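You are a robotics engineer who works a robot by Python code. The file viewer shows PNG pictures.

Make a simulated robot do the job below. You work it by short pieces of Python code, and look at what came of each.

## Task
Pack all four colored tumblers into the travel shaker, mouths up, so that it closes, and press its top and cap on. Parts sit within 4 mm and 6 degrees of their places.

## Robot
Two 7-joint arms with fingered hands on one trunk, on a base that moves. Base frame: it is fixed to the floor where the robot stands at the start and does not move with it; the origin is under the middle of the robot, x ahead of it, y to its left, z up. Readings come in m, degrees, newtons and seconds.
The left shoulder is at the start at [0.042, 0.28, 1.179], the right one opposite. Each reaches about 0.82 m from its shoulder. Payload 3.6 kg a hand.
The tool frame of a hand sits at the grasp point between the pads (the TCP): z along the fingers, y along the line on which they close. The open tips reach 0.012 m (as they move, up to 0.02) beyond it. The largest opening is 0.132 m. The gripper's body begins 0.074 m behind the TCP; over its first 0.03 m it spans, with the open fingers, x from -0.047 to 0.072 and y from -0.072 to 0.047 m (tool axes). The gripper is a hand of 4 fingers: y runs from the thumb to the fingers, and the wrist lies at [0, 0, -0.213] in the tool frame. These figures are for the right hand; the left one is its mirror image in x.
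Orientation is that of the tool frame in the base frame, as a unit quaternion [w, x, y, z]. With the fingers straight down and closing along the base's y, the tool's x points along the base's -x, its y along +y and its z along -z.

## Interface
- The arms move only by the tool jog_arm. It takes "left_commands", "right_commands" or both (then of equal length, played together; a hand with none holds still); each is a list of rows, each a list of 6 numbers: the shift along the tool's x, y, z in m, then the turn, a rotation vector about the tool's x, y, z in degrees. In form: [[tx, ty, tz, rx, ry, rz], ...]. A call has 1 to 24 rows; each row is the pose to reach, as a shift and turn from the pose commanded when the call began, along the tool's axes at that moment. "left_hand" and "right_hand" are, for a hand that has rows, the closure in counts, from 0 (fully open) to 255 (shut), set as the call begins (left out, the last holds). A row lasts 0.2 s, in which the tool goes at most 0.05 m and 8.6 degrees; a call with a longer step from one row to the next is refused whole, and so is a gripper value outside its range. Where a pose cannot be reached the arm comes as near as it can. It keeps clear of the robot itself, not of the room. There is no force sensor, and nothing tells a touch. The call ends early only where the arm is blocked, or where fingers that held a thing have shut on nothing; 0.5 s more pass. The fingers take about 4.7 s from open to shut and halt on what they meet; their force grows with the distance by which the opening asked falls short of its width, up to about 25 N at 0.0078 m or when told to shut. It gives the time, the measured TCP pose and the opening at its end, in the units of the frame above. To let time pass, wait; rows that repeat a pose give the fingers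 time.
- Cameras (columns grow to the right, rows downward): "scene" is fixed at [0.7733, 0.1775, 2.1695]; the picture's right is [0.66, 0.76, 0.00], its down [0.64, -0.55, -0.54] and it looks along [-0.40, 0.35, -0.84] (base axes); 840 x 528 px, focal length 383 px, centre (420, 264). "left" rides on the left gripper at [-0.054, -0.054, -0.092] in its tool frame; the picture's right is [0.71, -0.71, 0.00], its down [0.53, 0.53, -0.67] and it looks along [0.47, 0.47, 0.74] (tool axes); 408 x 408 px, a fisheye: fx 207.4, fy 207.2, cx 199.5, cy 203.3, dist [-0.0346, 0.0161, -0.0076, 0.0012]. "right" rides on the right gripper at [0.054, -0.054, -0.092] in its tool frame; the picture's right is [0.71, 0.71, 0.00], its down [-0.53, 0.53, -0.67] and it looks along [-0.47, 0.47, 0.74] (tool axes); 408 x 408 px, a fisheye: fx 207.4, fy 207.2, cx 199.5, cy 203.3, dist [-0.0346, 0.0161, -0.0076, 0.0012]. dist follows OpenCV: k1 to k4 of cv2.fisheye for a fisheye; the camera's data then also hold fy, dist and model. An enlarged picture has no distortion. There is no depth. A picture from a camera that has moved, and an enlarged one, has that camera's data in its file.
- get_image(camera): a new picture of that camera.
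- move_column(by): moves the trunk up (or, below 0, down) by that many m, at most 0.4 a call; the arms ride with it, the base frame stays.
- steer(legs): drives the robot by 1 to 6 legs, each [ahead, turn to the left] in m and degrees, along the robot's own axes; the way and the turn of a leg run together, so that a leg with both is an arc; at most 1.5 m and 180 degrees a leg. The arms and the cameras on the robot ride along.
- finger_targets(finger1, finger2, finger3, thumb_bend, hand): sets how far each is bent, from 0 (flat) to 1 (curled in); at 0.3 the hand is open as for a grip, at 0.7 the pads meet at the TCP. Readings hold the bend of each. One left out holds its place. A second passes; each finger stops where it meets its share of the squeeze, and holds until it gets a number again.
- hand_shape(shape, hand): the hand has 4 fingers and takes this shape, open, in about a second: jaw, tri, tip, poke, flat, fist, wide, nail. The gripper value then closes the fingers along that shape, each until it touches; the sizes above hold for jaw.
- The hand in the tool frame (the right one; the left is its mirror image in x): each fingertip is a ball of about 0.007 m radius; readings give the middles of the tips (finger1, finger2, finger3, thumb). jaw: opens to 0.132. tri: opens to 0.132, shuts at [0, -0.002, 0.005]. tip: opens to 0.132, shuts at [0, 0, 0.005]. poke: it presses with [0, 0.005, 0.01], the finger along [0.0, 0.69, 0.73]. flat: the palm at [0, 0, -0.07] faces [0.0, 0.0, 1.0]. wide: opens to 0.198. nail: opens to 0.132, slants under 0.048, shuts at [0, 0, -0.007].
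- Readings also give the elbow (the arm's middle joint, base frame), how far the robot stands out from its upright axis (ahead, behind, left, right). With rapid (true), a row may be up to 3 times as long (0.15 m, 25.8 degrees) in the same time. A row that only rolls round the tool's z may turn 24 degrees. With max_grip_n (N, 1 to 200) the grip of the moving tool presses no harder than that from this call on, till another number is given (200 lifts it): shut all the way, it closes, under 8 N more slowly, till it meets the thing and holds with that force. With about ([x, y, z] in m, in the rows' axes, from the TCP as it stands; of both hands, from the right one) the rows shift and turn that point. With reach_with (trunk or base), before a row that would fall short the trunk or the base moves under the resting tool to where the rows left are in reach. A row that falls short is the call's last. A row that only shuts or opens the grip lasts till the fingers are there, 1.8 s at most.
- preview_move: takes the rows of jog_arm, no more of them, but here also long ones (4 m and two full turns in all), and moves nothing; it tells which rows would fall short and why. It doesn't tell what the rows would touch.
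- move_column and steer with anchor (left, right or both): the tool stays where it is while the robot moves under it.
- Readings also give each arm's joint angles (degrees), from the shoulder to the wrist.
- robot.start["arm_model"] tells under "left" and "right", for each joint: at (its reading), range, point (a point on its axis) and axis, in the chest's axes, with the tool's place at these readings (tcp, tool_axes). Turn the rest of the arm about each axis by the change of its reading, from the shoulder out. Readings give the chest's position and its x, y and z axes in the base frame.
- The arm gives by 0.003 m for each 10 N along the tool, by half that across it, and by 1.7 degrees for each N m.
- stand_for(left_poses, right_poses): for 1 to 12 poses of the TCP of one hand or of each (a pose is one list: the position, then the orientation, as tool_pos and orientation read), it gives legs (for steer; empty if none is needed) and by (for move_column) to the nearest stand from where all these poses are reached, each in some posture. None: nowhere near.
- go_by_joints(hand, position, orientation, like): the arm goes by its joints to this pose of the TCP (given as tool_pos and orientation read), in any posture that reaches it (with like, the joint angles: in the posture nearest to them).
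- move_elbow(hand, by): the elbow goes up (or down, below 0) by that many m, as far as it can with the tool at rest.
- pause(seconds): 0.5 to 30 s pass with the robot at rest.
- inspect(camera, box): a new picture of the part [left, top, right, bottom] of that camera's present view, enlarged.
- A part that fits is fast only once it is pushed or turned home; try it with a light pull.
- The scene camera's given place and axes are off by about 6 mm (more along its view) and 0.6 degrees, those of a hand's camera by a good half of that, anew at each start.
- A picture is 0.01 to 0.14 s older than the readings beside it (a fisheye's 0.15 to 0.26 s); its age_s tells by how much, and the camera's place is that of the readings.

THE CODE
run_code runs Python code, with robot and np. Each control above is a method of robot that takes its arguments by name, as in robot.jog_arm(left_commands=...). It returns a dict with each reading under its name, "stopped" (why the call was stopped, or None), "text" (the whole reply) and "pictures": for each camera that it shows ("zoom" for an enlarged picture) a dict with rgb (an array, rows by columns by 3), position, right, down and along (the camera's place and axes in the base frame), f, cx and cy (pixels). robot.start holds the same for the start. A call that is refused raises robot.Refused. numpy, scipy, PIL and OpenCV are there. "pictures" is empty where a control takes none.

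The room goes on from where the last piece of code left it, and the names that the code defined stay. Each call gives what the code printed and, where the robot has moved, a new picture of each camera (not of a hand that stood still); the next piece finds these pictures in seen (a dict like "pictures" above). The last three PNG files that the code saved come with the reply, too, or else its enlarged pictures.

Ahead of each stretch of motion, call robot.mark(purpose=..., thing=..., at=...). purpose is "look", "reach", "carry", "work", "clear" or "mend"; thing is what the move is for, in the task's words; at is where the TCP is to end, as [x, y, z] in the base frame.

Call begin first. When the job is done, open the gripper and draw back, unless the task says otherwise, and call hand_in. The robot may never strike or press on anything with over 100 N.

Request:
begin()

```text
The code runs in /workdir/runs/start0.
time_s: 0.0
left_tool_pos: [0.362, 0.4492, 1.1574]
left_orientation: [0.0, 0.0, 1.0, 0.0]
left_opening: 0.1319
left_shape: jaw
left_bend: [0.3, 0.3, 0.3, 0.3]
left_fingertips: [[-0.0722, -0.0001, 0.0048], [0.0003, 0.0729, 0.0046], [0.0732, -0.0006, 0.0052], [0.0002, -0.0732, 0.0049]]
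left_joint angles: [57.9, 92.5, -24.3, 105.6, -72.2, 115.2, -55.4]
left_elbow: [0.1335, 0.5722, 1.2387]
right_tool_pos: [0.3537, 0.0233, 1.2153]
right_orientation: [0.0, 0.001, 1.0, 0.0]
right_opening: 0.1317
right_shape: jaw
right_bend: [0.3, 0.3, 0.3, 0.3]
right_fingertips: [[0.0724, 0.0001, 0.0051], [0.0005, 0.0725, 0.0047], [-0.0725, -0.0012, 0.0049], [-0.0006, -0.0728, 0.005]]
right_joint angles: [108.6, 20.2, -48.7, 82.6, 105.8, -115.2, 2.7]
right_elbow: [0.3377, -0.2324, 1.2996]
trunk travel left (down, up): [-0.446, 0.23]
robot x, y, heading: [-0.001, -0.0033, 0.2]
stands out: [0.443, 0.26, 0.638, 0.343]
chest position: [0.0054, -0.0001, 1.1687]
chest axes: [[0.9997, 0.0, -0.0228], [0.0, 1.0, -0.0001], [0.0228, 0.0001, 0.9997]]
at 0 s; pictures: scene, right, left
```

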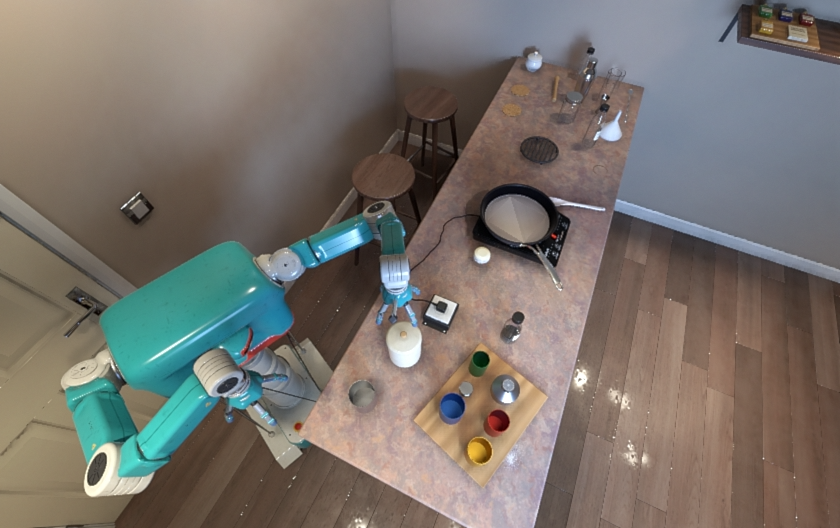

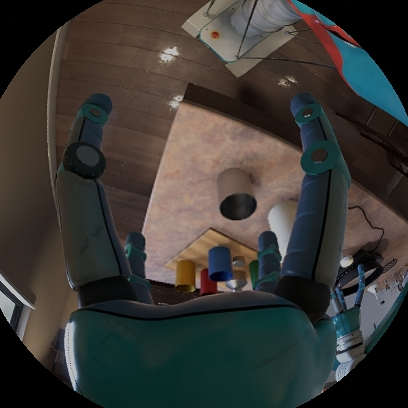

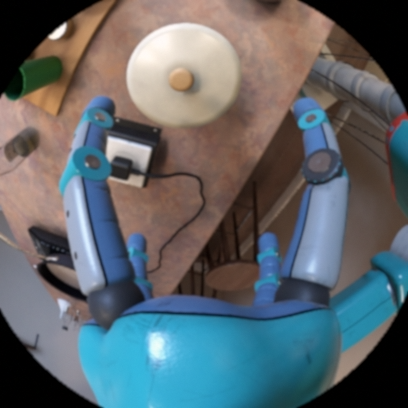

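```python
print(robot.start.keys())
for k,v in robot.start['pictures'].items():
    print(k,{a:(b if a!='rgb' else b.shape) for a,b in v.items()})
print(robot.start['arm_model'])
z1=robot.inspect(camera='scene',box=[410,340,550,490])
z2=robot.inspect(camera='scene',box=[320,350,410,440])
z3=robot.inspect(camera='right',box=[160,160,300,300])
for z in (z1,z2,z3):
    print({a:(b if a!='rgb' else b.shape) for a,b in z['pictures']['zoom'].items()})
```

```text
dict_keys(['stopped', 'text', 'time_s', 'left_tool_pos', 'left_orientation', 'left_opening', 'left_shape', 'left_bend', 'left_fingertips', 'left_joint angles', 'left_elbow', 'right_tool_pos', 'right_orientation', 'right_opening', 'right_shape', 'right_bend', 'right_fingertips', 'right_joint angles', 'right_elbow', 'trunk travel left (down, up)', 'robot x, y, heading', 'stands out', 'chest position', 'chest axes', 'pictures', 'arm_model'])
scene {'position': array([0.7733, 0.1775, 2.1695]), 'right': array([0.6553, 0.7554, 0.    ]), 'down': array([ 0.6381, -0.5536, -0.5352]), 'along': array([-0.4042,  0.3507, -0.8447]), 'f': 383.0, 'cx': 420.0, 'cy': 264.0, 'age_s': 0.072, 'rgb': (528, 840, 3)}
right {'position': array([ 0.3005, -0.0312,  1.3073]), 'right': array([-7.057e-01,  7.086e-01, -5.000e-04]), 'down': array([0.5265, 0.5249, 0.6688]), 'along': array([ 0.4741,  0.4716, -0.7435]), 'f': 207.4, 'cx': 199.5, 'cy': 203.3, 'fy': 207.2, 'dist': array([-0.0346,  0.0161, -0.0076,  0.0012]), 'model': 'fisheye', 'age_s': 0.189, 'rgb': (408, 408, 3)}
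left {'position': array([0.4169, 0.3955, 1.2464]), 'right': array([-0.7066, -0.7076, -0.0011]), 'down': array([-0.5264,  0.5246,  0.6692]), 'along': array([-0.4729,  0.4734, -0.7432]), 'f': 207.4, 'cx': 199.5, 'cy': 203.3, 'fy': 207.2, 'dist': array([-0.0346,  0.0161, -0.0076,  0.0012]), 'model': 'fisheye', 'age_s': 0.194, 'rgb': (408, 408, 3)}
{'left': {'at': [57.86, 92.51, -24.35, 105.57, -72.19, 115.25, -55.37], 'range': [[-66.0, 170.0], [-23.0, 147.0], [-147.0, 147.0], [2.0, 144.0], [-164.0, 164.0], [-115.0, 115.0], [-172.0, 172.0]], 'point': [[0.019, 0.2145, 0.0015], [0.0361, 0.2798, 0.0105], [0.0561, 0.37, 0.0252], [0.1269, 0.5728, 0.0743], [0.2071, 0.5504, 0.1235], [0.3509, 0.4497, 0.2103], [0.3521, 0.4497, 0.1554]], 'axis': [[0.0002, -0.9553, -0.2956], [0.5314, -0.2503, 0.8093], [-0.2145, -0.964, -0.1573], [0.5276, 0.0212, -0.8492], [-0.7343, 0.5141, -0.4434], [0.5681, 0.8229, 0.0134], [-0.023, -0.0003, 0.9997]], 'slides': [False, False, False, False, False, False, False], 'tcp': [0.3558, 0.4498, -0.0025], 'tool_axes': [[-0.9997, 0.0, -0.023], [0.0, 1.0, 0.0003], [0.023, 0.0003, -0.9997]]}, 'right': {'at': [108.58, 20.16, -48.72, 82.63, 105.75, -115.2, 2.71], 'range': [[-66.0, 170.0], [-23.0, 147.0], [-147.0, 147.0], [2.0, 144.0], [-164.0, 164.0], [-115.0, 115.0], [-172.0, 172.0]], 'point': [[0.019, -0.2147, 0.0015], [0.0381, -0.2749, 0.0268], [0.1267, -0.2707, 0.0568], [0.3283, -0.2346, 0.138], [0.3516, -0.1534, 0.185], [0.3417, 0.0236, 0.2683], [0.3429, 0.0236, 0.2133]], 'axis': [[-0.0002, -0.9554, 0.2955], [0.3194, -0.2801, -0.9053], [0.9463, 0.0445, 0.3201], [-0.2726, -0.4222, 0.8646], [-0.0508, 0.9036, 0.4253], [0.9987, 0.0453, 0.023], [0.023, 0.0005, -0.9997]], 'slides': [False, False, False, False, False, False, False], 'tcp': [0.3466, 0.0237, 0.0554], 'tool_axes':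 [[-0.9997, 0.0019, -0.023], [0.0019, 1.0, 0.0006], [0.023, 0.0005, -0.9997]]}}
{'position': array([0.7733, 0.1775, 2.1695]), 'right': array([0.6553, 0.7554, 0.    ]), 'down': array([ 0.6381, -0.5536, -0.5352]), 'along': array([-0.4042,  0.3507, -0.8447]), 'f': 1348.2, 'cx': 208.8, 'cy': -267.5, 'age_s': 0.072, 'rgb': (528, 840, 3)}
{'position': array([0.7733, 0.1775, 2.1695]), 'right': array([0.6553, 0.7554, 0.    ]), 'down': array([ 0.6381, -0.5536, -0.5352]), 'along': array([-0.4042,  0.3507, -0.8447]), 'f': 2247.0, 'cx': 742.7, 'cy': -504.5, 'age_s': 0.072, 'rgb': (528, 840, 3)}
{'position': array([ 0.3005, -0.0312,  1.3073]), 'right': array([-7.057e-01,  7.086e-01, -5.000e-04]), 'down': array([0.5265, 0.5249, 0.6688]), 'along': array([ 0.4741,  0.4716, -0.7435]), 'f': 512.3, 'cx': 108.0, 'cy': 119.3, 'age_s': 0.189, 'rgb': (408, 408, 3)}
at 0 s; pictures: 002_zoom.png, 003_zoom.png, 004_zoom.png
```

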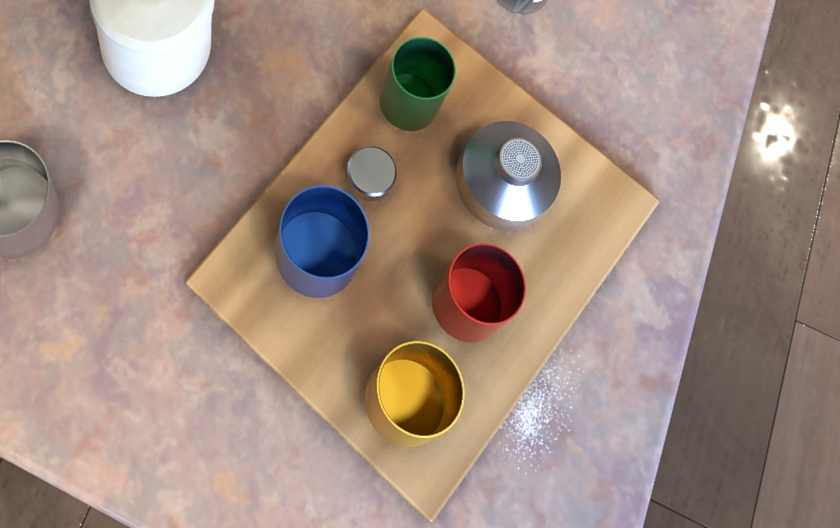

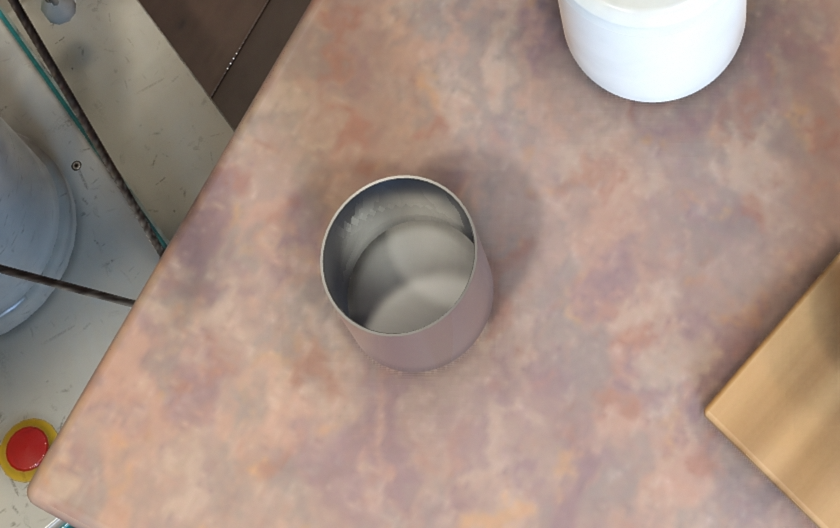

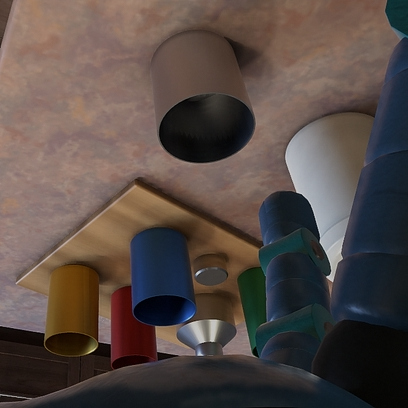

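```python
import cv2, pickle
from PIL import Image
Z={}
def zoom(cam,box,name=None):
    p=robot.inspect(camera=cam,box=[float(b) for b in box])['pictures']['zoom']
    if name: Z[name]=p
    return p
def save(a,n): Image.fromarray(np.ascontiguousarray(a).astype(np.uint8)).save(n)
for n,(u,v) in dict(blue=(452,408),yellow=(479,451),red=(497,423),green=(479,363),top=(505,390),cap=(466,389),body=(363,396)).items():
    zoom('scene',[u-35,v-22,u+35,v+22],'s_'+n)
    print(n,Z['s_'+n]['f'])
save(np.hstack([Z['s_'+n]['rgb'][:,160:680] for n in ('blue','yellow','red')]),'a.png')
save(np.hstack([Z['s_'+n]['rgb'][:,160:680] for n in ('green','top','cap')]),'b.png')
save(Z['s_body']['rgb'],'c.png')
```

```text
blue 4596.2
yellow 4596.2
red 4596.2
green 4596.2
top 4596.2
cap 4596.2
body 4596.2
at 0 s; pictures: a.png, b.png, c.png
```

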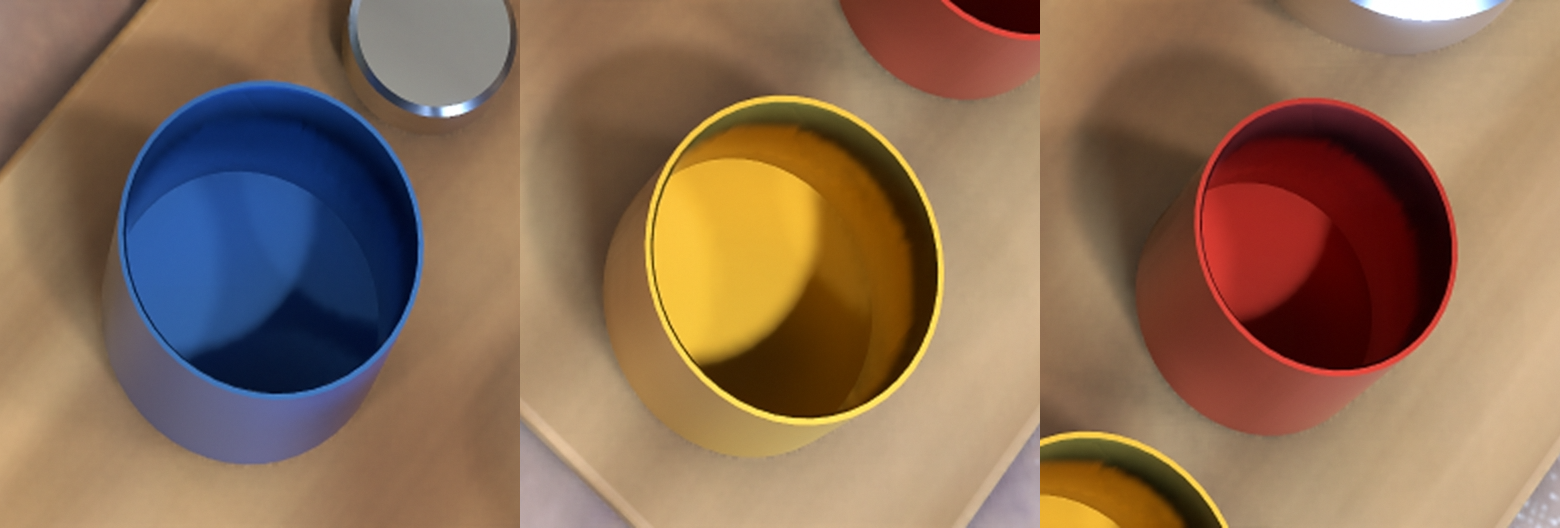

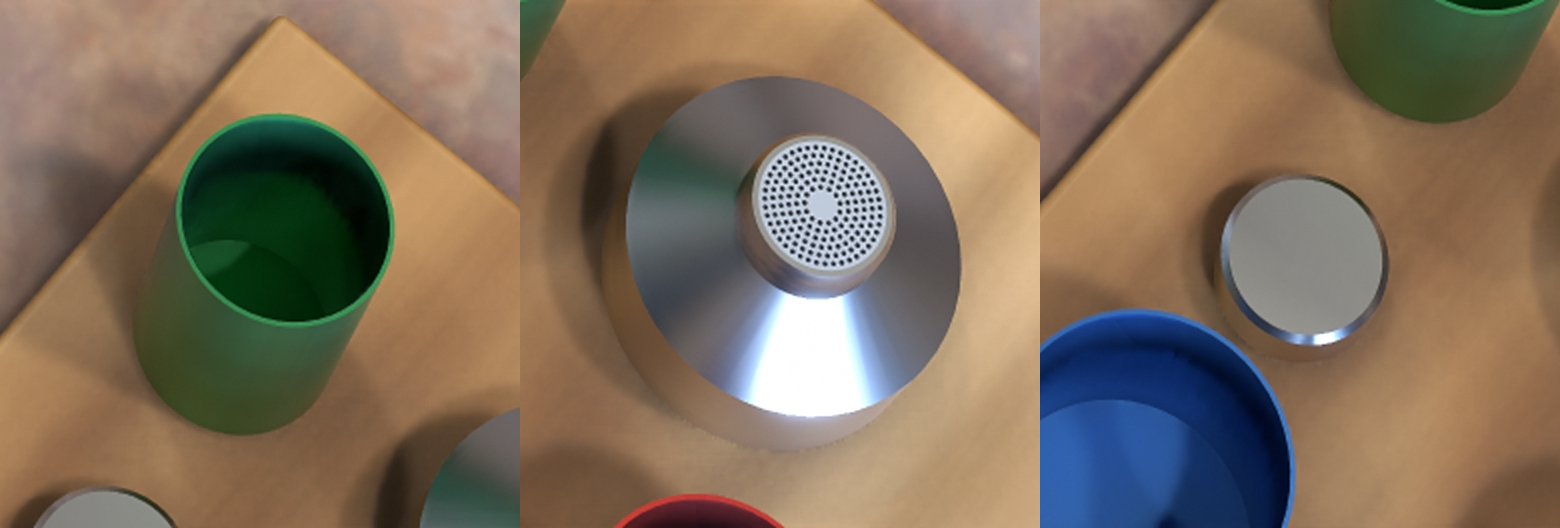

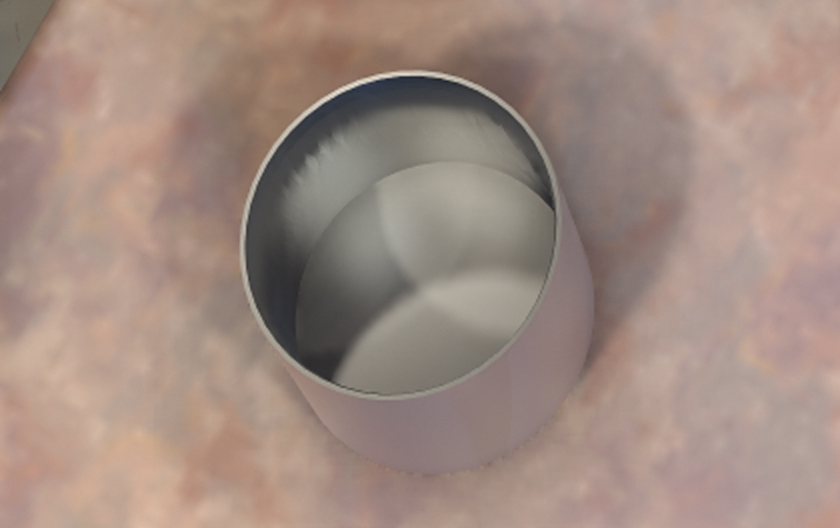

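```python
zoom('right',[205,160,270,225],'r_body')
zoom('right',[168,235,238,305],'r_by')
zoom('right',[205,240,265,300],'r_bt')
zoom('left',[0,10,100,110],'l_g')
save(np.hstack([cv2.resize(Z[n]['rgb'],None,fx=2,fy=2,interpolation=cv2.INTER_CUBIC) for n in ('r_body','r_by')]),'a.png')
save(np.hstack([cv2.resize(Z[n]['rgb'],None,fx=2,fy=2,interpolation=cv2.INTER_CUBIC) for n in ('r_bt','l_g')]),'b.png')
for n in ('r_body','r_by','r_bt','l_g'):
    print({a:(b if a!='rgb' else b.shape) for a,b in Z[n].items()})
```

```text
{'position': array([ 0.3005, -0.0312,  1.3073]), 'right': array([-7.057e-01,  7.086e-01, -5.000e-04]), 'down': array([0.5265, 0.5249, 0.6688]), 'along': array([ 0.4741,  0.4716, -0.7435]), 'f': 1219.4, 'cx': -32.5, 'cy': 272.3, 'age_s': 0.189, 'rgb': (408, 408, 3)}
{'position': array([ 0.3005, -0.0312,  1.3073]), 'right': array([-7.057e-01,  7.086e-01, -5.000e-04]), 'down': array([0.5265, 0.5249, 0.6688]), 'along': array([ 0.4741,  0.4716, -0.7435]), 'f': 1038.9, 'cx': 184.0, 'cy': -160.6, 'age_s': 0.189, 'rgb': (408, 408, 3)}
{'position': array([ 0.3005, -0.0312,  1.3073]), 'right': array([-7.057e-01,  7.086e-01, -5.000e-04]), 'down': array([0.5265, 0.5249, 0.6688]), 'along': array([ 0.4741,  0.4716, -0.7435]), 'f': 1163.2, 'cx': -20.5, 'cy': -208.3, 'age_s': 0.189, 'rgb': (408, 408, 3)}
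{'position': array([0.4169, 0.3955, 1.2464]), 'right': array([-0.7066, -0.7076, -0.0011]), 'down': array([-0.5264,  0.5246,  0.6692]), 'along': array([-0.4729,  0.4734, -0.7432]), 'f': 254.0, 'cx': 544.5, 'cy': 544.5, 'age_s': 0.194, 'rgb': (408, 408, 3)}
at 0 s; pictures: a.png, b.png
```

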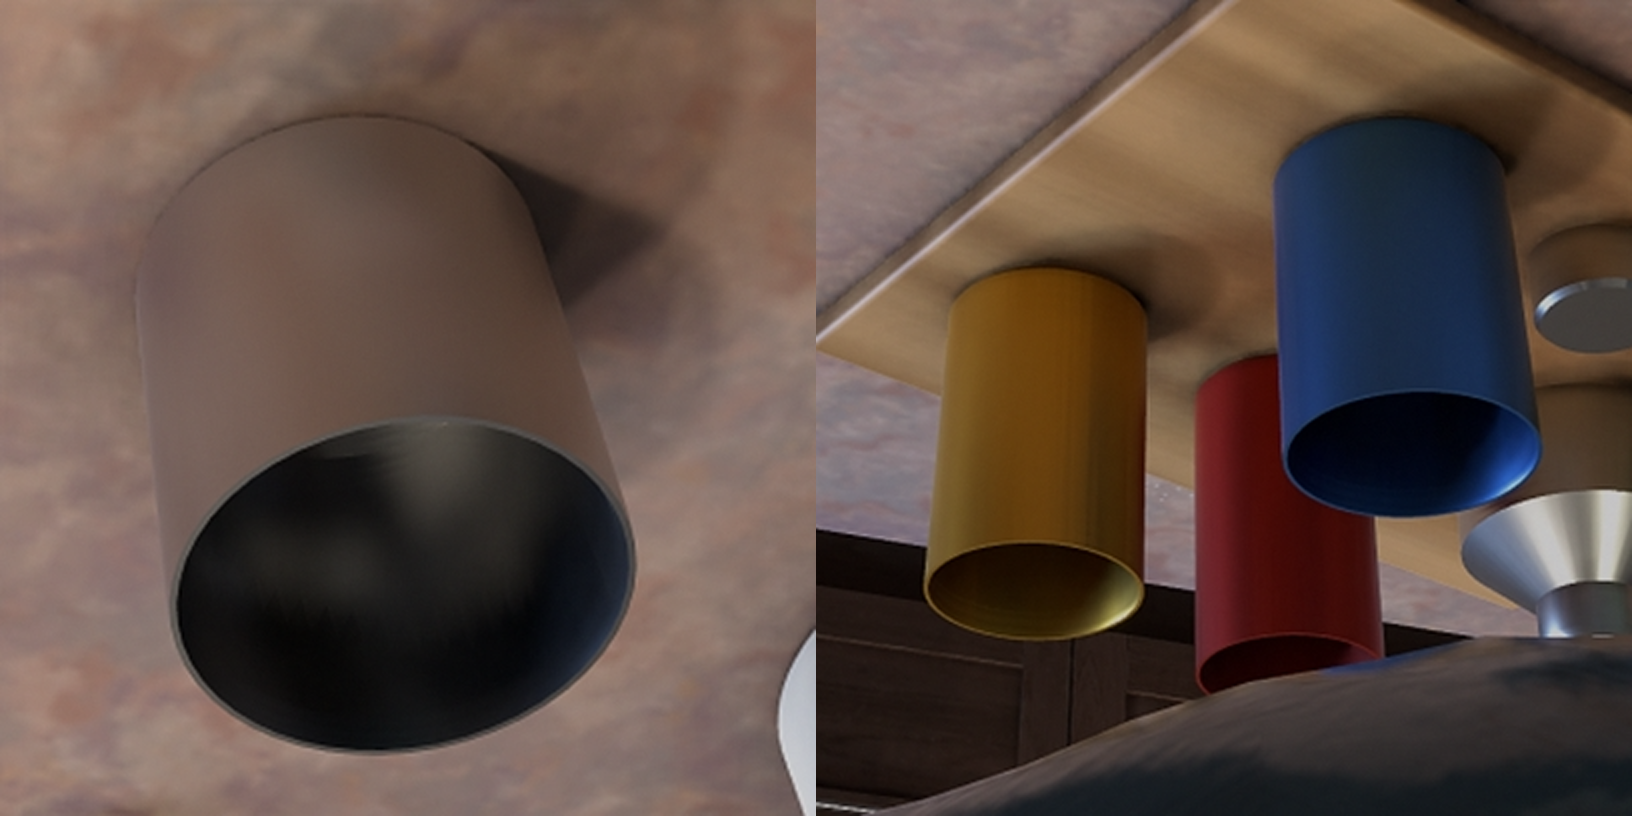

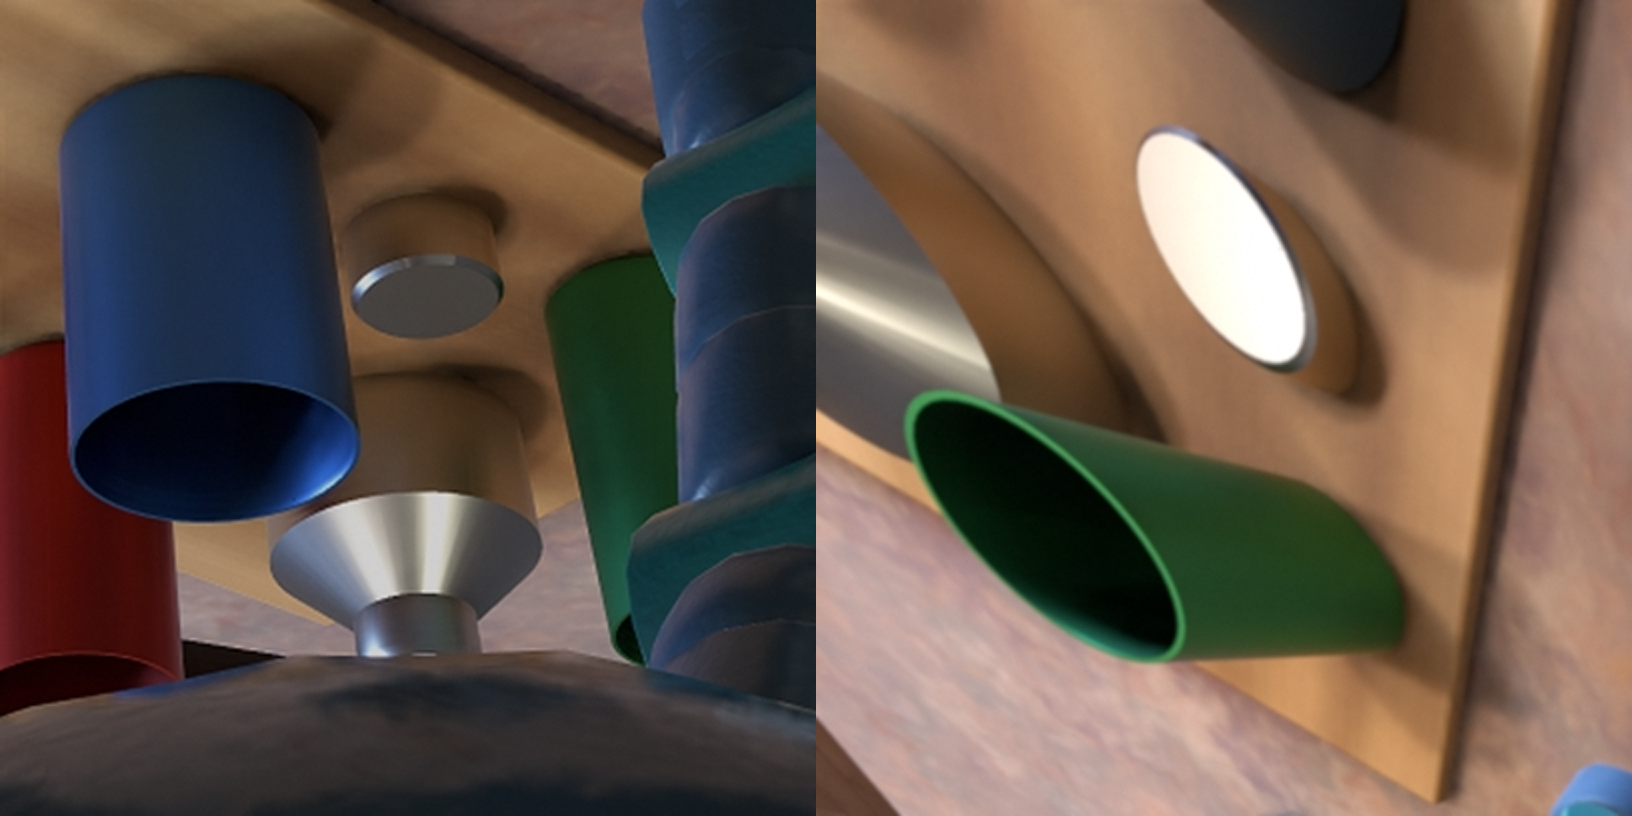

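```python
from scipy.optimize import least_squares
from scipy.spatial.transform import Rotation as Rot
from scipy.ndimage import map_coordinates, gaussian_filter
np.set_printoptions(precision=4,suppress=True,linewidth=150)
def camR(p):
    M=np.array([p['right'],p['down'],p['along']],float)
    U,_,Vt=np.linalg.svd(M); return U@Vt
def proj(p,X):
    X=np.atleast_2d(X); c=(X-p['position'])@camR(p).T
    if p.get('model')=='fisheye':
        r=np.hypot(c[:,0],c[:,1]); th=np.arctan2(r,c[:,2]); k=p['dist']
        td=th*(1+k[0]*th**2+k[1]*th**4+k[2]*th**6+k[3]*th**8)
        return np.c_[p['cx']+p['f']*td*c[:,0]/r,p['cy']+p['fy']*td*c[:,1]/r]
    return np.c_[p['cx']+p['f']*c[:,0]/c[:,2],p['cy']+p['f']*c[:,1]/c[:,2]]
def ray(p,uv):
    uv=np.atleast_2d(np.array(uv,float))
    if p.get('model')=='fisheye':
        a=(uv[:,0]-p['cx'])/p['f']; b=(uv[:,1]-p['cy'])/p['fy']; td=np.hypot(a,b); th=td.copy(); k=p['dist']
        for _ in range(20): th=td/(1+k[0]*th**2+k[1]*th**4+k[2]*th**6+k[3]*th**8)
        c=np.c_[np.sin(th)*a/td,np.sin(th)*b/td,np.cos(th)]
    else:
        c=np.c_[(uv[:,0]-p['cx'])/p['f'],(uv[:,1]-p['cy'])/p['f'],np.ones(len(uv))]
    d=c@camR(p); return d/np.linalg.norm(d,axis=1)[:,None]
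def onz(p,uv,z):
    d=ray(p,uv); return p['position']+d*((z-p['position'][2])/d[:,2])[:,None]
def tri(obs):
    A=np.zeros((3,3));b=np.zeros(3)
    for p,uv in obs:
        d=ray(p,uv)[0]; M=np.eye(3)-np.outer(d,d); A+=M; b+=M@p['position']
    X=np.linalg.solve(A,b)
    return X,[float(np.linalg.norm(np.cross(ray(p,uv)[0],X-p['position']))) for p,uv in obs]
print('body',tri([(Z['s_body'],(400,235)),(Z['r_body'],(201,291))]))
print('blue',tri([(Z['s_blue'],(431,240)),(Z['r_by'],(298,226))]))
print('yellow',tri([(Z['s_yellow'],(434,260)),(Z['r_by'],(109,295))]))
print('cap',tri([(Z['s_cap'],(426,255)),(Z['r_bt'],(214,150)),(Z['l_g'],(203,124))]))
print('cap',tri([(Z['r_bt'],(214,150)),(Z['l_g'],(203,124))]))
print('green',tri([(Z['s_green'],(446,220)),(Z['l_g'],(125,272))]))
```

```text
body (array([0.4454, 0.2304, 0.9981]), [0.0024007474112912996, 0.002400747411291482])
blue (array([0.6506, 0.4098, 1.0148]), [0.0007356437793007737, 0.0007356437793008306])
yellow (array([0.7835, 0.3849, 1.0196]), [0.00025529696691042436, 0.000255296966910299])
cap (array([0.6327, 0.4888, 0.9482]), [0.003793169023914055, 0.0015856491070975966, 0.003987404542720439])
cap (array([0.6302, 0.4843, 0.9511]), [0.0017068664075243103, 0.0017068664075241772])
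green (array([0.6097, 0.565 , 1.0228]), [0.003638551578549792, 0.0036385515785496633])
at 0 s; pictures: none, as the robot has not moved
```

```python
def circ(c,r,a): return np.c_[c[0]+r*np.cos(a),c[1]+r*np.sin(a),np.full(len(a),c[2])]
def samp(p,uv,sig=0.7):
    key='_g%.1f'%sig
    if key not in p: p[key]=gaussian_filter(p['rgb'].astype(float),(sig,sig,0))
    im=p[key]
    return np.stack([map_coordinates(im[:,:,k],[uv[:,1],uv[:,0]],order=1,mode='nearest') for k in range(3)],-1)
def rect(p,c,half=0.06,res=0.0002):
    g=np.arange(-half,half+1e-9,res); Xg,Yg=np.meshgrid(g,-g)
    P=np.c_[c[0]+Xg.ravel(),c[1]+Yg.ravel(),np.full(Xg.size,c[2])]
    return samp(p,proj(p,P),0.3).reshape(len(g),len(g),3)
def polar(p,c,r0,r1,res=0.0001,n=360):
    a=np.linspace(0,2*np.pi,n,endpoint=False); rs=np.arange(r0,r1,res)
    return np.stack([samp(p,proj(p,circ(c,r,a))) for r in rs]),rs,a
def fitc(P,c,r,fs=0.0002):
    s=least_squares(lambda q:np.hypot(P[:,0]-q[0],P[:,1]-q[1])-q[2],[c[0],c[1],r],loss='cauchy',f_scale=fs,x_scale=0.001)
    return s.x,s.fun
def edge(p,c,r,mode='ridge',w=(0.005,0.002,0.001),arc=None,t=0.0012):
    c=np.array(c,float)
    for ww in w:
        I,rs,a=polar(p,c,r-ww-0.002,r+ww+0.002,0.00005,180)
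        G=I.sum(-1)
        if mode=='ridge':
            k=int(t/0.00005*0.9); Gs=gaussian_filter(G,(k/4,0)); S=np.minimum(Gs-np.roll(Gs,k,0),Gs-np.roll(Gs,-k,0))
        elif mode=='up': S=np.gradient(gaussian_filter(G,(2,0)),axis=0)
        elif mode=='down': S=-np.gradient(gaussian_filter(G,(2,0)),axis=0)
        else: S=np.linalg.norm(np.gradient(gaussian_filter(I,(3,1,0)),axis=0),axis=-1)
        S[np.abs(rs-r)>ww]=-1e9
        rr=rs[S.argmax(0)]
        P=np.c_[c[0]+rr*np.cos(a),c[1]+rr*np.sin(a),np.full(len(a),c[2])]
        uv=proj(p,P); H,W=p['rgb'].shape[:2]
        m=(uv[:,0]>2)&(uv[:,1]>2)&(uv[:,0]<W-3)&(uv[:,1]<H-3)
        if arc is not None:
            mm=np.zeros(len(a),bool)
            for a0,a1 in np.atleast_2d(arc): mm|=((np.degrees(a)-a0)%360)<=((a1-a0)%360)
            m&=mm
        P=P[m]
        q,res=fitc(P,c,r,0.001); q,res=fitc(P,q,q[2]); c[:2]=q[:2]; r=q[2]
    ok=np.abs(res)<0.0003
    return dict(c=c,r=r,uv=proj(p,P[ok]),frac=ok.mean(),sd=res[ok].std(),p=p)
E={}
init=dict(body=([0.4454,0.2304,0.998],0.0402),blue=([0.6506,0.4098,1.015],0.036),yellow=([0.7835,0.3849,1.02],0.033),green=([0.61,0.565,1.023],0.027))
init['red']=(onz(Z['s_red'],(447,237),1.022)[0],0.030)
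for o,n,uv in [('body','s_body',(400,235)),('body','r_body',(201,291)),('blue','s_blue',(431,240)),('blue','r_by',(298,226)),('yellow','s_yellow',(434,260)),('yellow','r_by',(109,295)),('green','s_green',(446,220)),('green','l_g',(125,272)),('red','s_red',(447,237))]:
    c=onz(Z[n],uv,init[o][0][2])[0]
    e=edge(Z[n],c,init[o][1]); E[o,'rim',n]=e
    e2=edge(Z[n],e['c'],e['r']-0.0006,'up',(0.001,0.0006)); e3=edge(Z[n],e['c'],e['r']+0.0008,'any',(0.0007,0.0005))
    print(o,n,e['c'],round(e['r'],5),round(e['frac'],2),round(e['sd'],5),'in',round(e2['r'],5),round(e2['frac'],2),'out',round(e3['r'],5),round(e3['frac'],2))
```

```text
body s_body [0.443  0.2325 0.998 ] 0.03942 0.97 7e-05 in 0.03865 0.96 out 0.03986 1.0
body r_body [0.4493 0.2308 0.998 ] 0.04124 0.43 0.00014 in 0.03957 0.69 out 0.0409 0.89
blue s_blue [0.6494 0.4108 1.015 ] 0.03638 0.94 8e-05 in 0.0355 1.0 out 0.0368 1.0
blue r_by [0.6517 0.4083 1.015 ] 0.03604 0.44 0.00018 in 0.03548 0.79 out 0.03695 0.58
yellow s_yellow [0.783  0.3854 1.02  ] 0.03316 1.0 6e-05 in 0.0324 1.0 out 0.03369 1.0
yellow r_by [0.7836 0.3829 1.02  ] 0.03318 0.44 0.00018 in 0.03192 0.63 out 0.03413 0.63
green s_green [0.6076 0.5696 1.023 ] 0.02821 0.52 0.00014 in 0.02711 0.68 out 0.02815 0.99
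green l_g [0.6118 0.5641 1.023 ] 0.02868 0.42 0.00017 in 0.02684 0.82 out 0.0288 0.72
red s_red [0.765  0.4809 1.022 ] 0.03085 0.72 0.00014 in 0.03002 0.68 out 0.03085 1.0
at 0 s; pictures: none, as the robot has not moved
```

```python
S0=robot.start['pictures']['scene']; R0=robot.start['pictures']['right']; L0=robot.start['pictures']['left']
zoom('scene',[200,290,440,480],'s_base')
zoom('right',[150,0,320,130],'r_base')
zoom('scene',[370,280,560,400],'s_can')
print(onz(S0,[(300,435),(517,57),(643,88),(532,527),(465,527)],0.91))
print('knob',tri([(S0,(404,333)),(L0,(181,79))]))
print(onz(S0,[(512,333),(440,315),(482,258)],0.91))
qd=[0,0,1,0]
print(robot.stand_for(left_poses=[[0.445,0.23,1.0]+qd,[0.445,0.23,1.16]+qd,[0.78,0.385,1.01]+qd,[0.78,0.385,1.15]+qd,[0.765,0.48,1.01]+qd,[0.765,0.48,1.15]+qd,[0.61,0.565,1.01]+qd,[0.72,0.56,0.96]+qd,[0.72,0.56,1.15]+qd,[0.63,0.485,0.94]+qd])['text'])
```

```text
[[ 0.396   0.0228  0.91  ]
 [-0.5489  2.0848  0.91  ]
 [ 0.1088  2.3753  0.91  ]
 [ 1.0076  0.3764  0.91  ]
 [ 0.8885  0.2391  0.91  ]]
knob (array([0.4142, 0.4212, 1.105 ]), [0.004559208306318374, 0.004559208306318421])
[[0.5968 0.7562 0.91  ]
 [0.3814 0.6126 0.91  ]
 [0.3092 0.9028 0.91  ]]
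legs: [[0.0, 76.0], [0.3092, 0.0], [0.0, -136.0]]
by: 0.0
at 0 s; pictures: scene, 016_zoom.png, 017_zoom.png, 018_zoom.png
```

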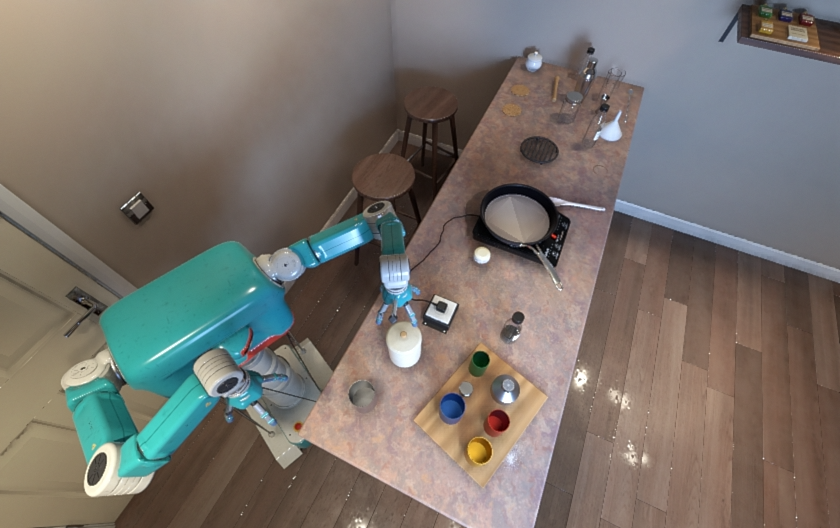

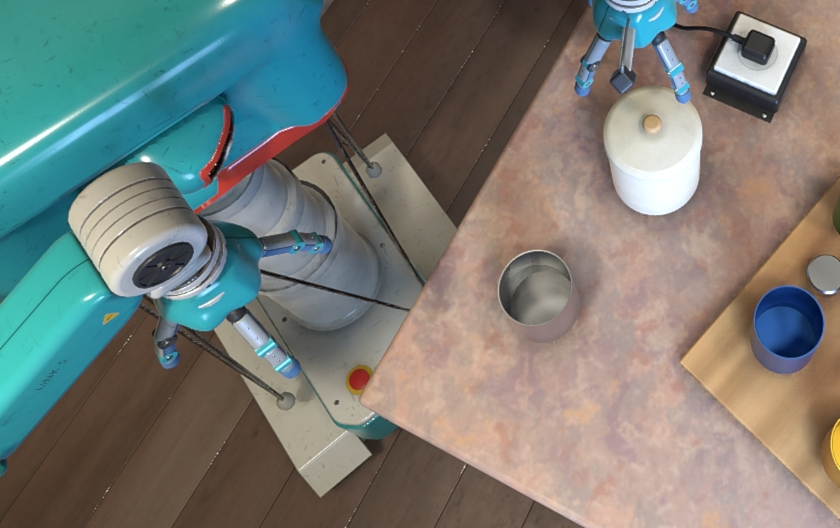

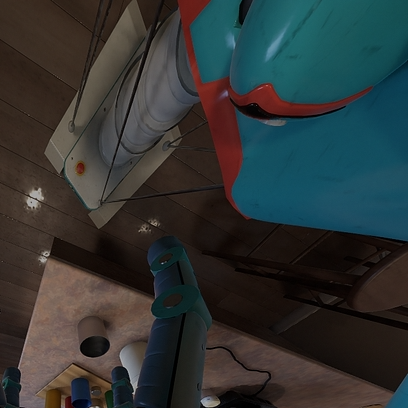

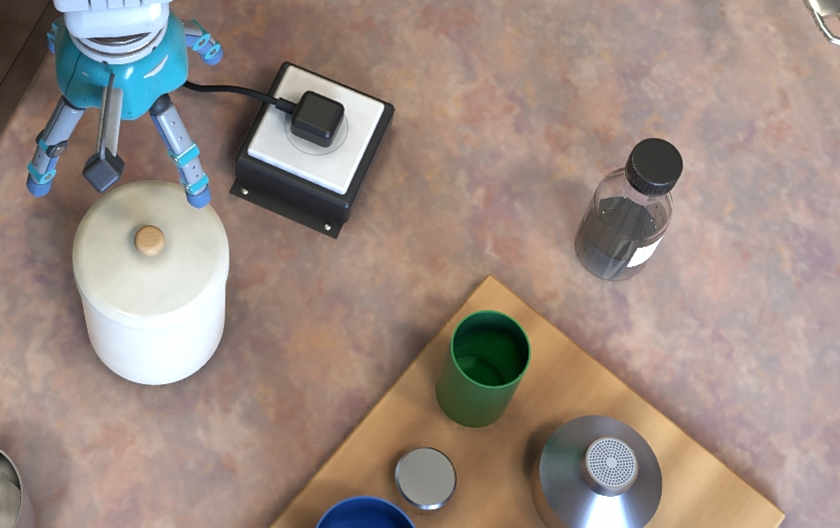

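```python
th=np.radians(24.6); U=np.array([np.cos(th),np.sin(th)]); V=np.array([-U[1],U[0]]); C0=np.array([0.396,0.023])
def uv_(P): P=np.atleast_2d(P)[:,:2]-C0; return np.c_[P@U,P@V]
def xy_(u,v): return C0+u*U+v*V
print('wall back',uv_(onz(S0,[(118,525),(395,140),(335,222)],0)))
print('wall right',uv_(onz(R0,[(66,80),(60,130),(58,170)],0)))
print('cabinet foot',uv_(onz(R0,[(188,83),(240,101),(290,119)],0)), uv_(onz(R0,[(188,83),(240,101),(290,119)],0.1)))
print('table edge',uv_(onz(R0,[(183,101),(240,119),(290,141),(152,200)],0.9)))
for a,b in [((322,497),(62,178)),((360,379),(80,168)),((286,401),(71,127)),((374,170),(167,146)),((386,134),(181,136))]:
    print(tri([(Z['s_base'],a),(Z['r_base'],b)]))
print(onz(Z['r_base'],[(45,150),(62,178),(98,229),(181,136),(136,0),(84,208),(65,176)],0.18))
print(onz(Z['s_base'],[(322,497),(371,455),(302,469),(386,134),(375,438)],0.18))
AM=robot.start['arm_model']
def fk(q,side='left',full=False):
    m=AM[side]; R=np.eye(3); t=np.zeros(3); pts=[];axs=[]
    for i in range(7):
        p=np.array(m['point'][i]); a=np.array(m['axis'][i]); a=a/np.linalg.norm(a)
        pts.append(R@p+t); axs.append(R@a)
        Ri=Rot.from_rotvec(a*np.radians(q[i]-m['at'][i])).as_matrix()
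        t=R@(p-Ri@p)+t; R=R@Ri
    P=R@np.array(m['tcp'])+t; A=R@np.array(m['tool_axes']).T
    return (P,A,np.array(pts),np.array(axs)) if full else (P,A)
print(fk(AM['left']['at']))
save(cv2.resize(np.clip((R0['rgb']/255.)**0.6*255,0,255),None,fx=2.5,fy=2.5,interpolation=cv2.INTER_LINEAR),'a.png')
save(cv2.resize(np.clip((L0['rgb']/255.)**0.6*255,0,255),None,fx=2.5,fy=2.5,interpolation=cv2.INTER_LINEAR),'b.png')
```

```text
wall back [[-0.8501 -0.6683]
 [-0.8663  2.2744]
 [-0.8675  1.3071]]
wall right [[ 0.2444 -0.8547]
 [ 0.6528 -0.8776]
 [ 1.0564 -0.9148]]
cabinet foot [[ 0.0945 -0.0094]
 [ 0.0867  0.3356]
 [ 0.0455  0.7106]] [[ 0.0789 -0.0095]
 [ 0.0717  0.3092]
 [ 0.0336  0.6556]]
table edge [[-0.0071 -0.0064]
 [-0.0124  0.1145]
 [-0.0151  0.2437]
 [ 0.267  -0.0051]]
(array([ 0.2837, -0.1205,  0.3766]), [0.04454422797735079, 0.04454422797735082])
(array([ 0.1779, -0.0464,  0.2918]), [0.007714931618011068, 0.007714931618011092])
(array([ 0.1402, -0.1471,  0.333 ]), [0.006240310020541726, 0.006240310020541748])
(array([-0.1394,  0.1646,  0.2285]), [0.007494799214726658, 0.0074947992147266105])
(array([-0.3026,  0.2256, -0.0118]), [0.01016582519173649, 0.010165825191736519])
[[ 0.2434 -0.2098  0.18  ]
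 [ 0.2522 -0.0933  0.18  ]
 [ 0.2521  0.1966  0.18  ]
 [-0.2057  0.1853  0.18  ]
 [-0.2025 -0.2045  0.18  ]
 [ 0.249   0.069   0.18  ]
 [ 0.237  -0.0877  0.18  ]]
[[ 0.2555 -0.1957  0.18  ]
 [ 0.2545 -0.1013  0.18  ]
 [ 0.1971 -0.1997  0.18  ]
 [-0.218   0.2238  0.18  ]
 [ 0.2366 -0.0823  0.18  ]]
(array([ 0.3558,  0.4498, -0.0025]), array([[-0.9997,  0.    ,  0.023 ],
       [ 0.    ,  1.    ,  0.0003],
       [-0.023 ,  0.0003, -0.9997]]))
at 0 s; pictures: a.png, b.png
```

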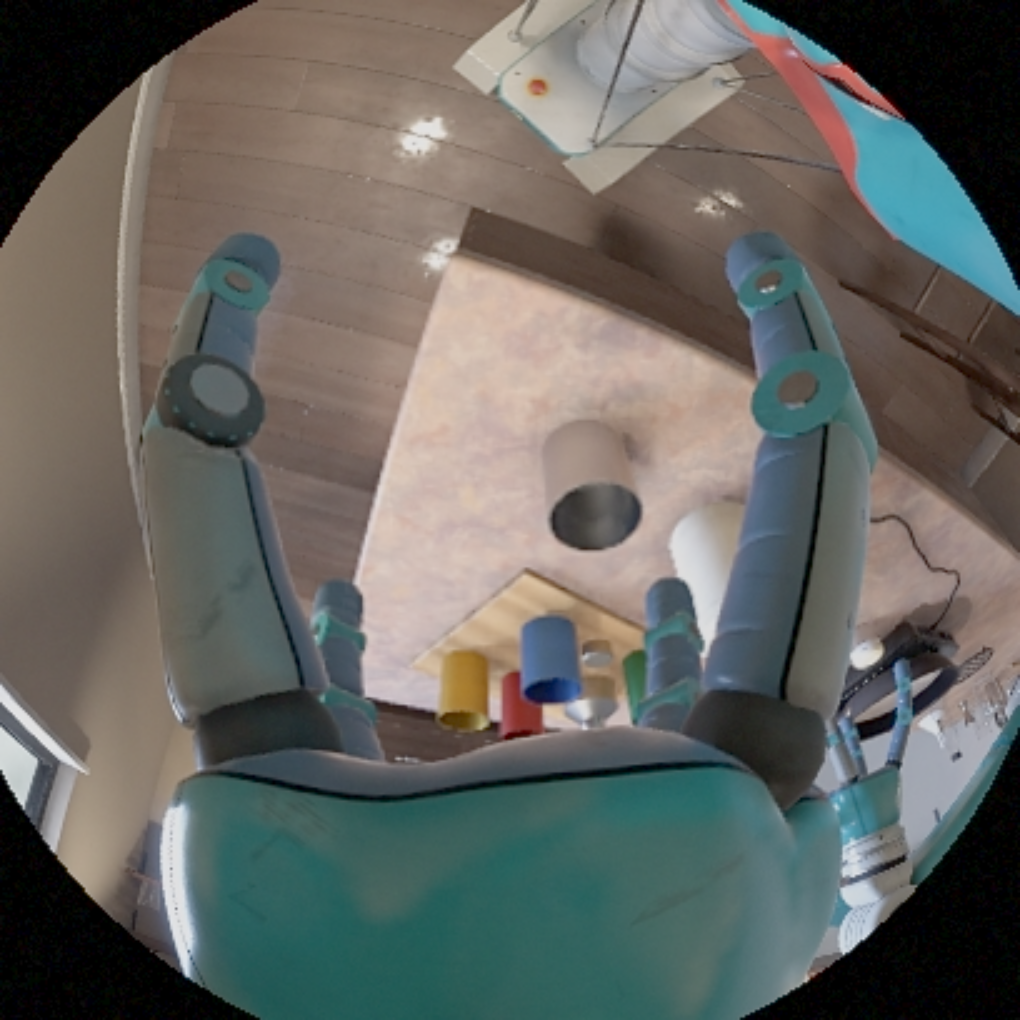

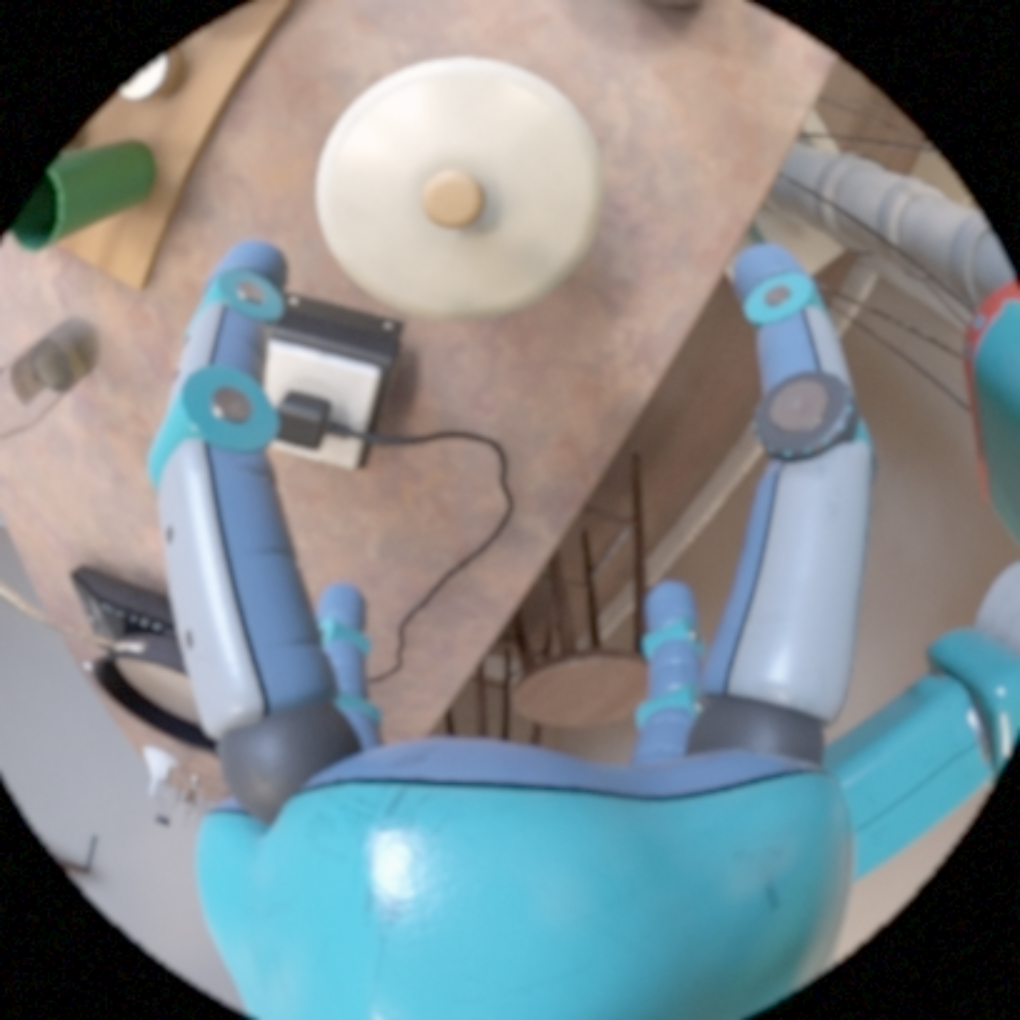

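```python
def gam(a,g=0.6): return np.clip((a/255.)**g*255,0,255)
def up(a,k=2): return cv2.resize(np.ascontiguousarray(a).astype(np.uint8),None,fx=k,fy=k,interpolation=cv2.INTER_CUBIC)
zoom('right',[170,60,240,130],'r_c1'); zoom('right',[225,60,305,150],'r_c2'); zoom('left',[200,110,320,290],'l_c1'); zoom('right',[325,100,405,230],'r_c3')
save(np.hstack([up(gam(Z[n]['rgb'],0.5)) for n in ('r_c1','r_c2')]),'a.png')
save(np.hstack([up(gam(Z[n]['rgb'],0.5)) for n in ('l_c1','r_c3')]),'b.png')
print(uv_(L0['position']),uv_(R0['position']))
```

```text
[[0.1741 0.33  ]] [[-0.1094 -0.0095]]
at 0 s; pictures: a.png, b.png
```

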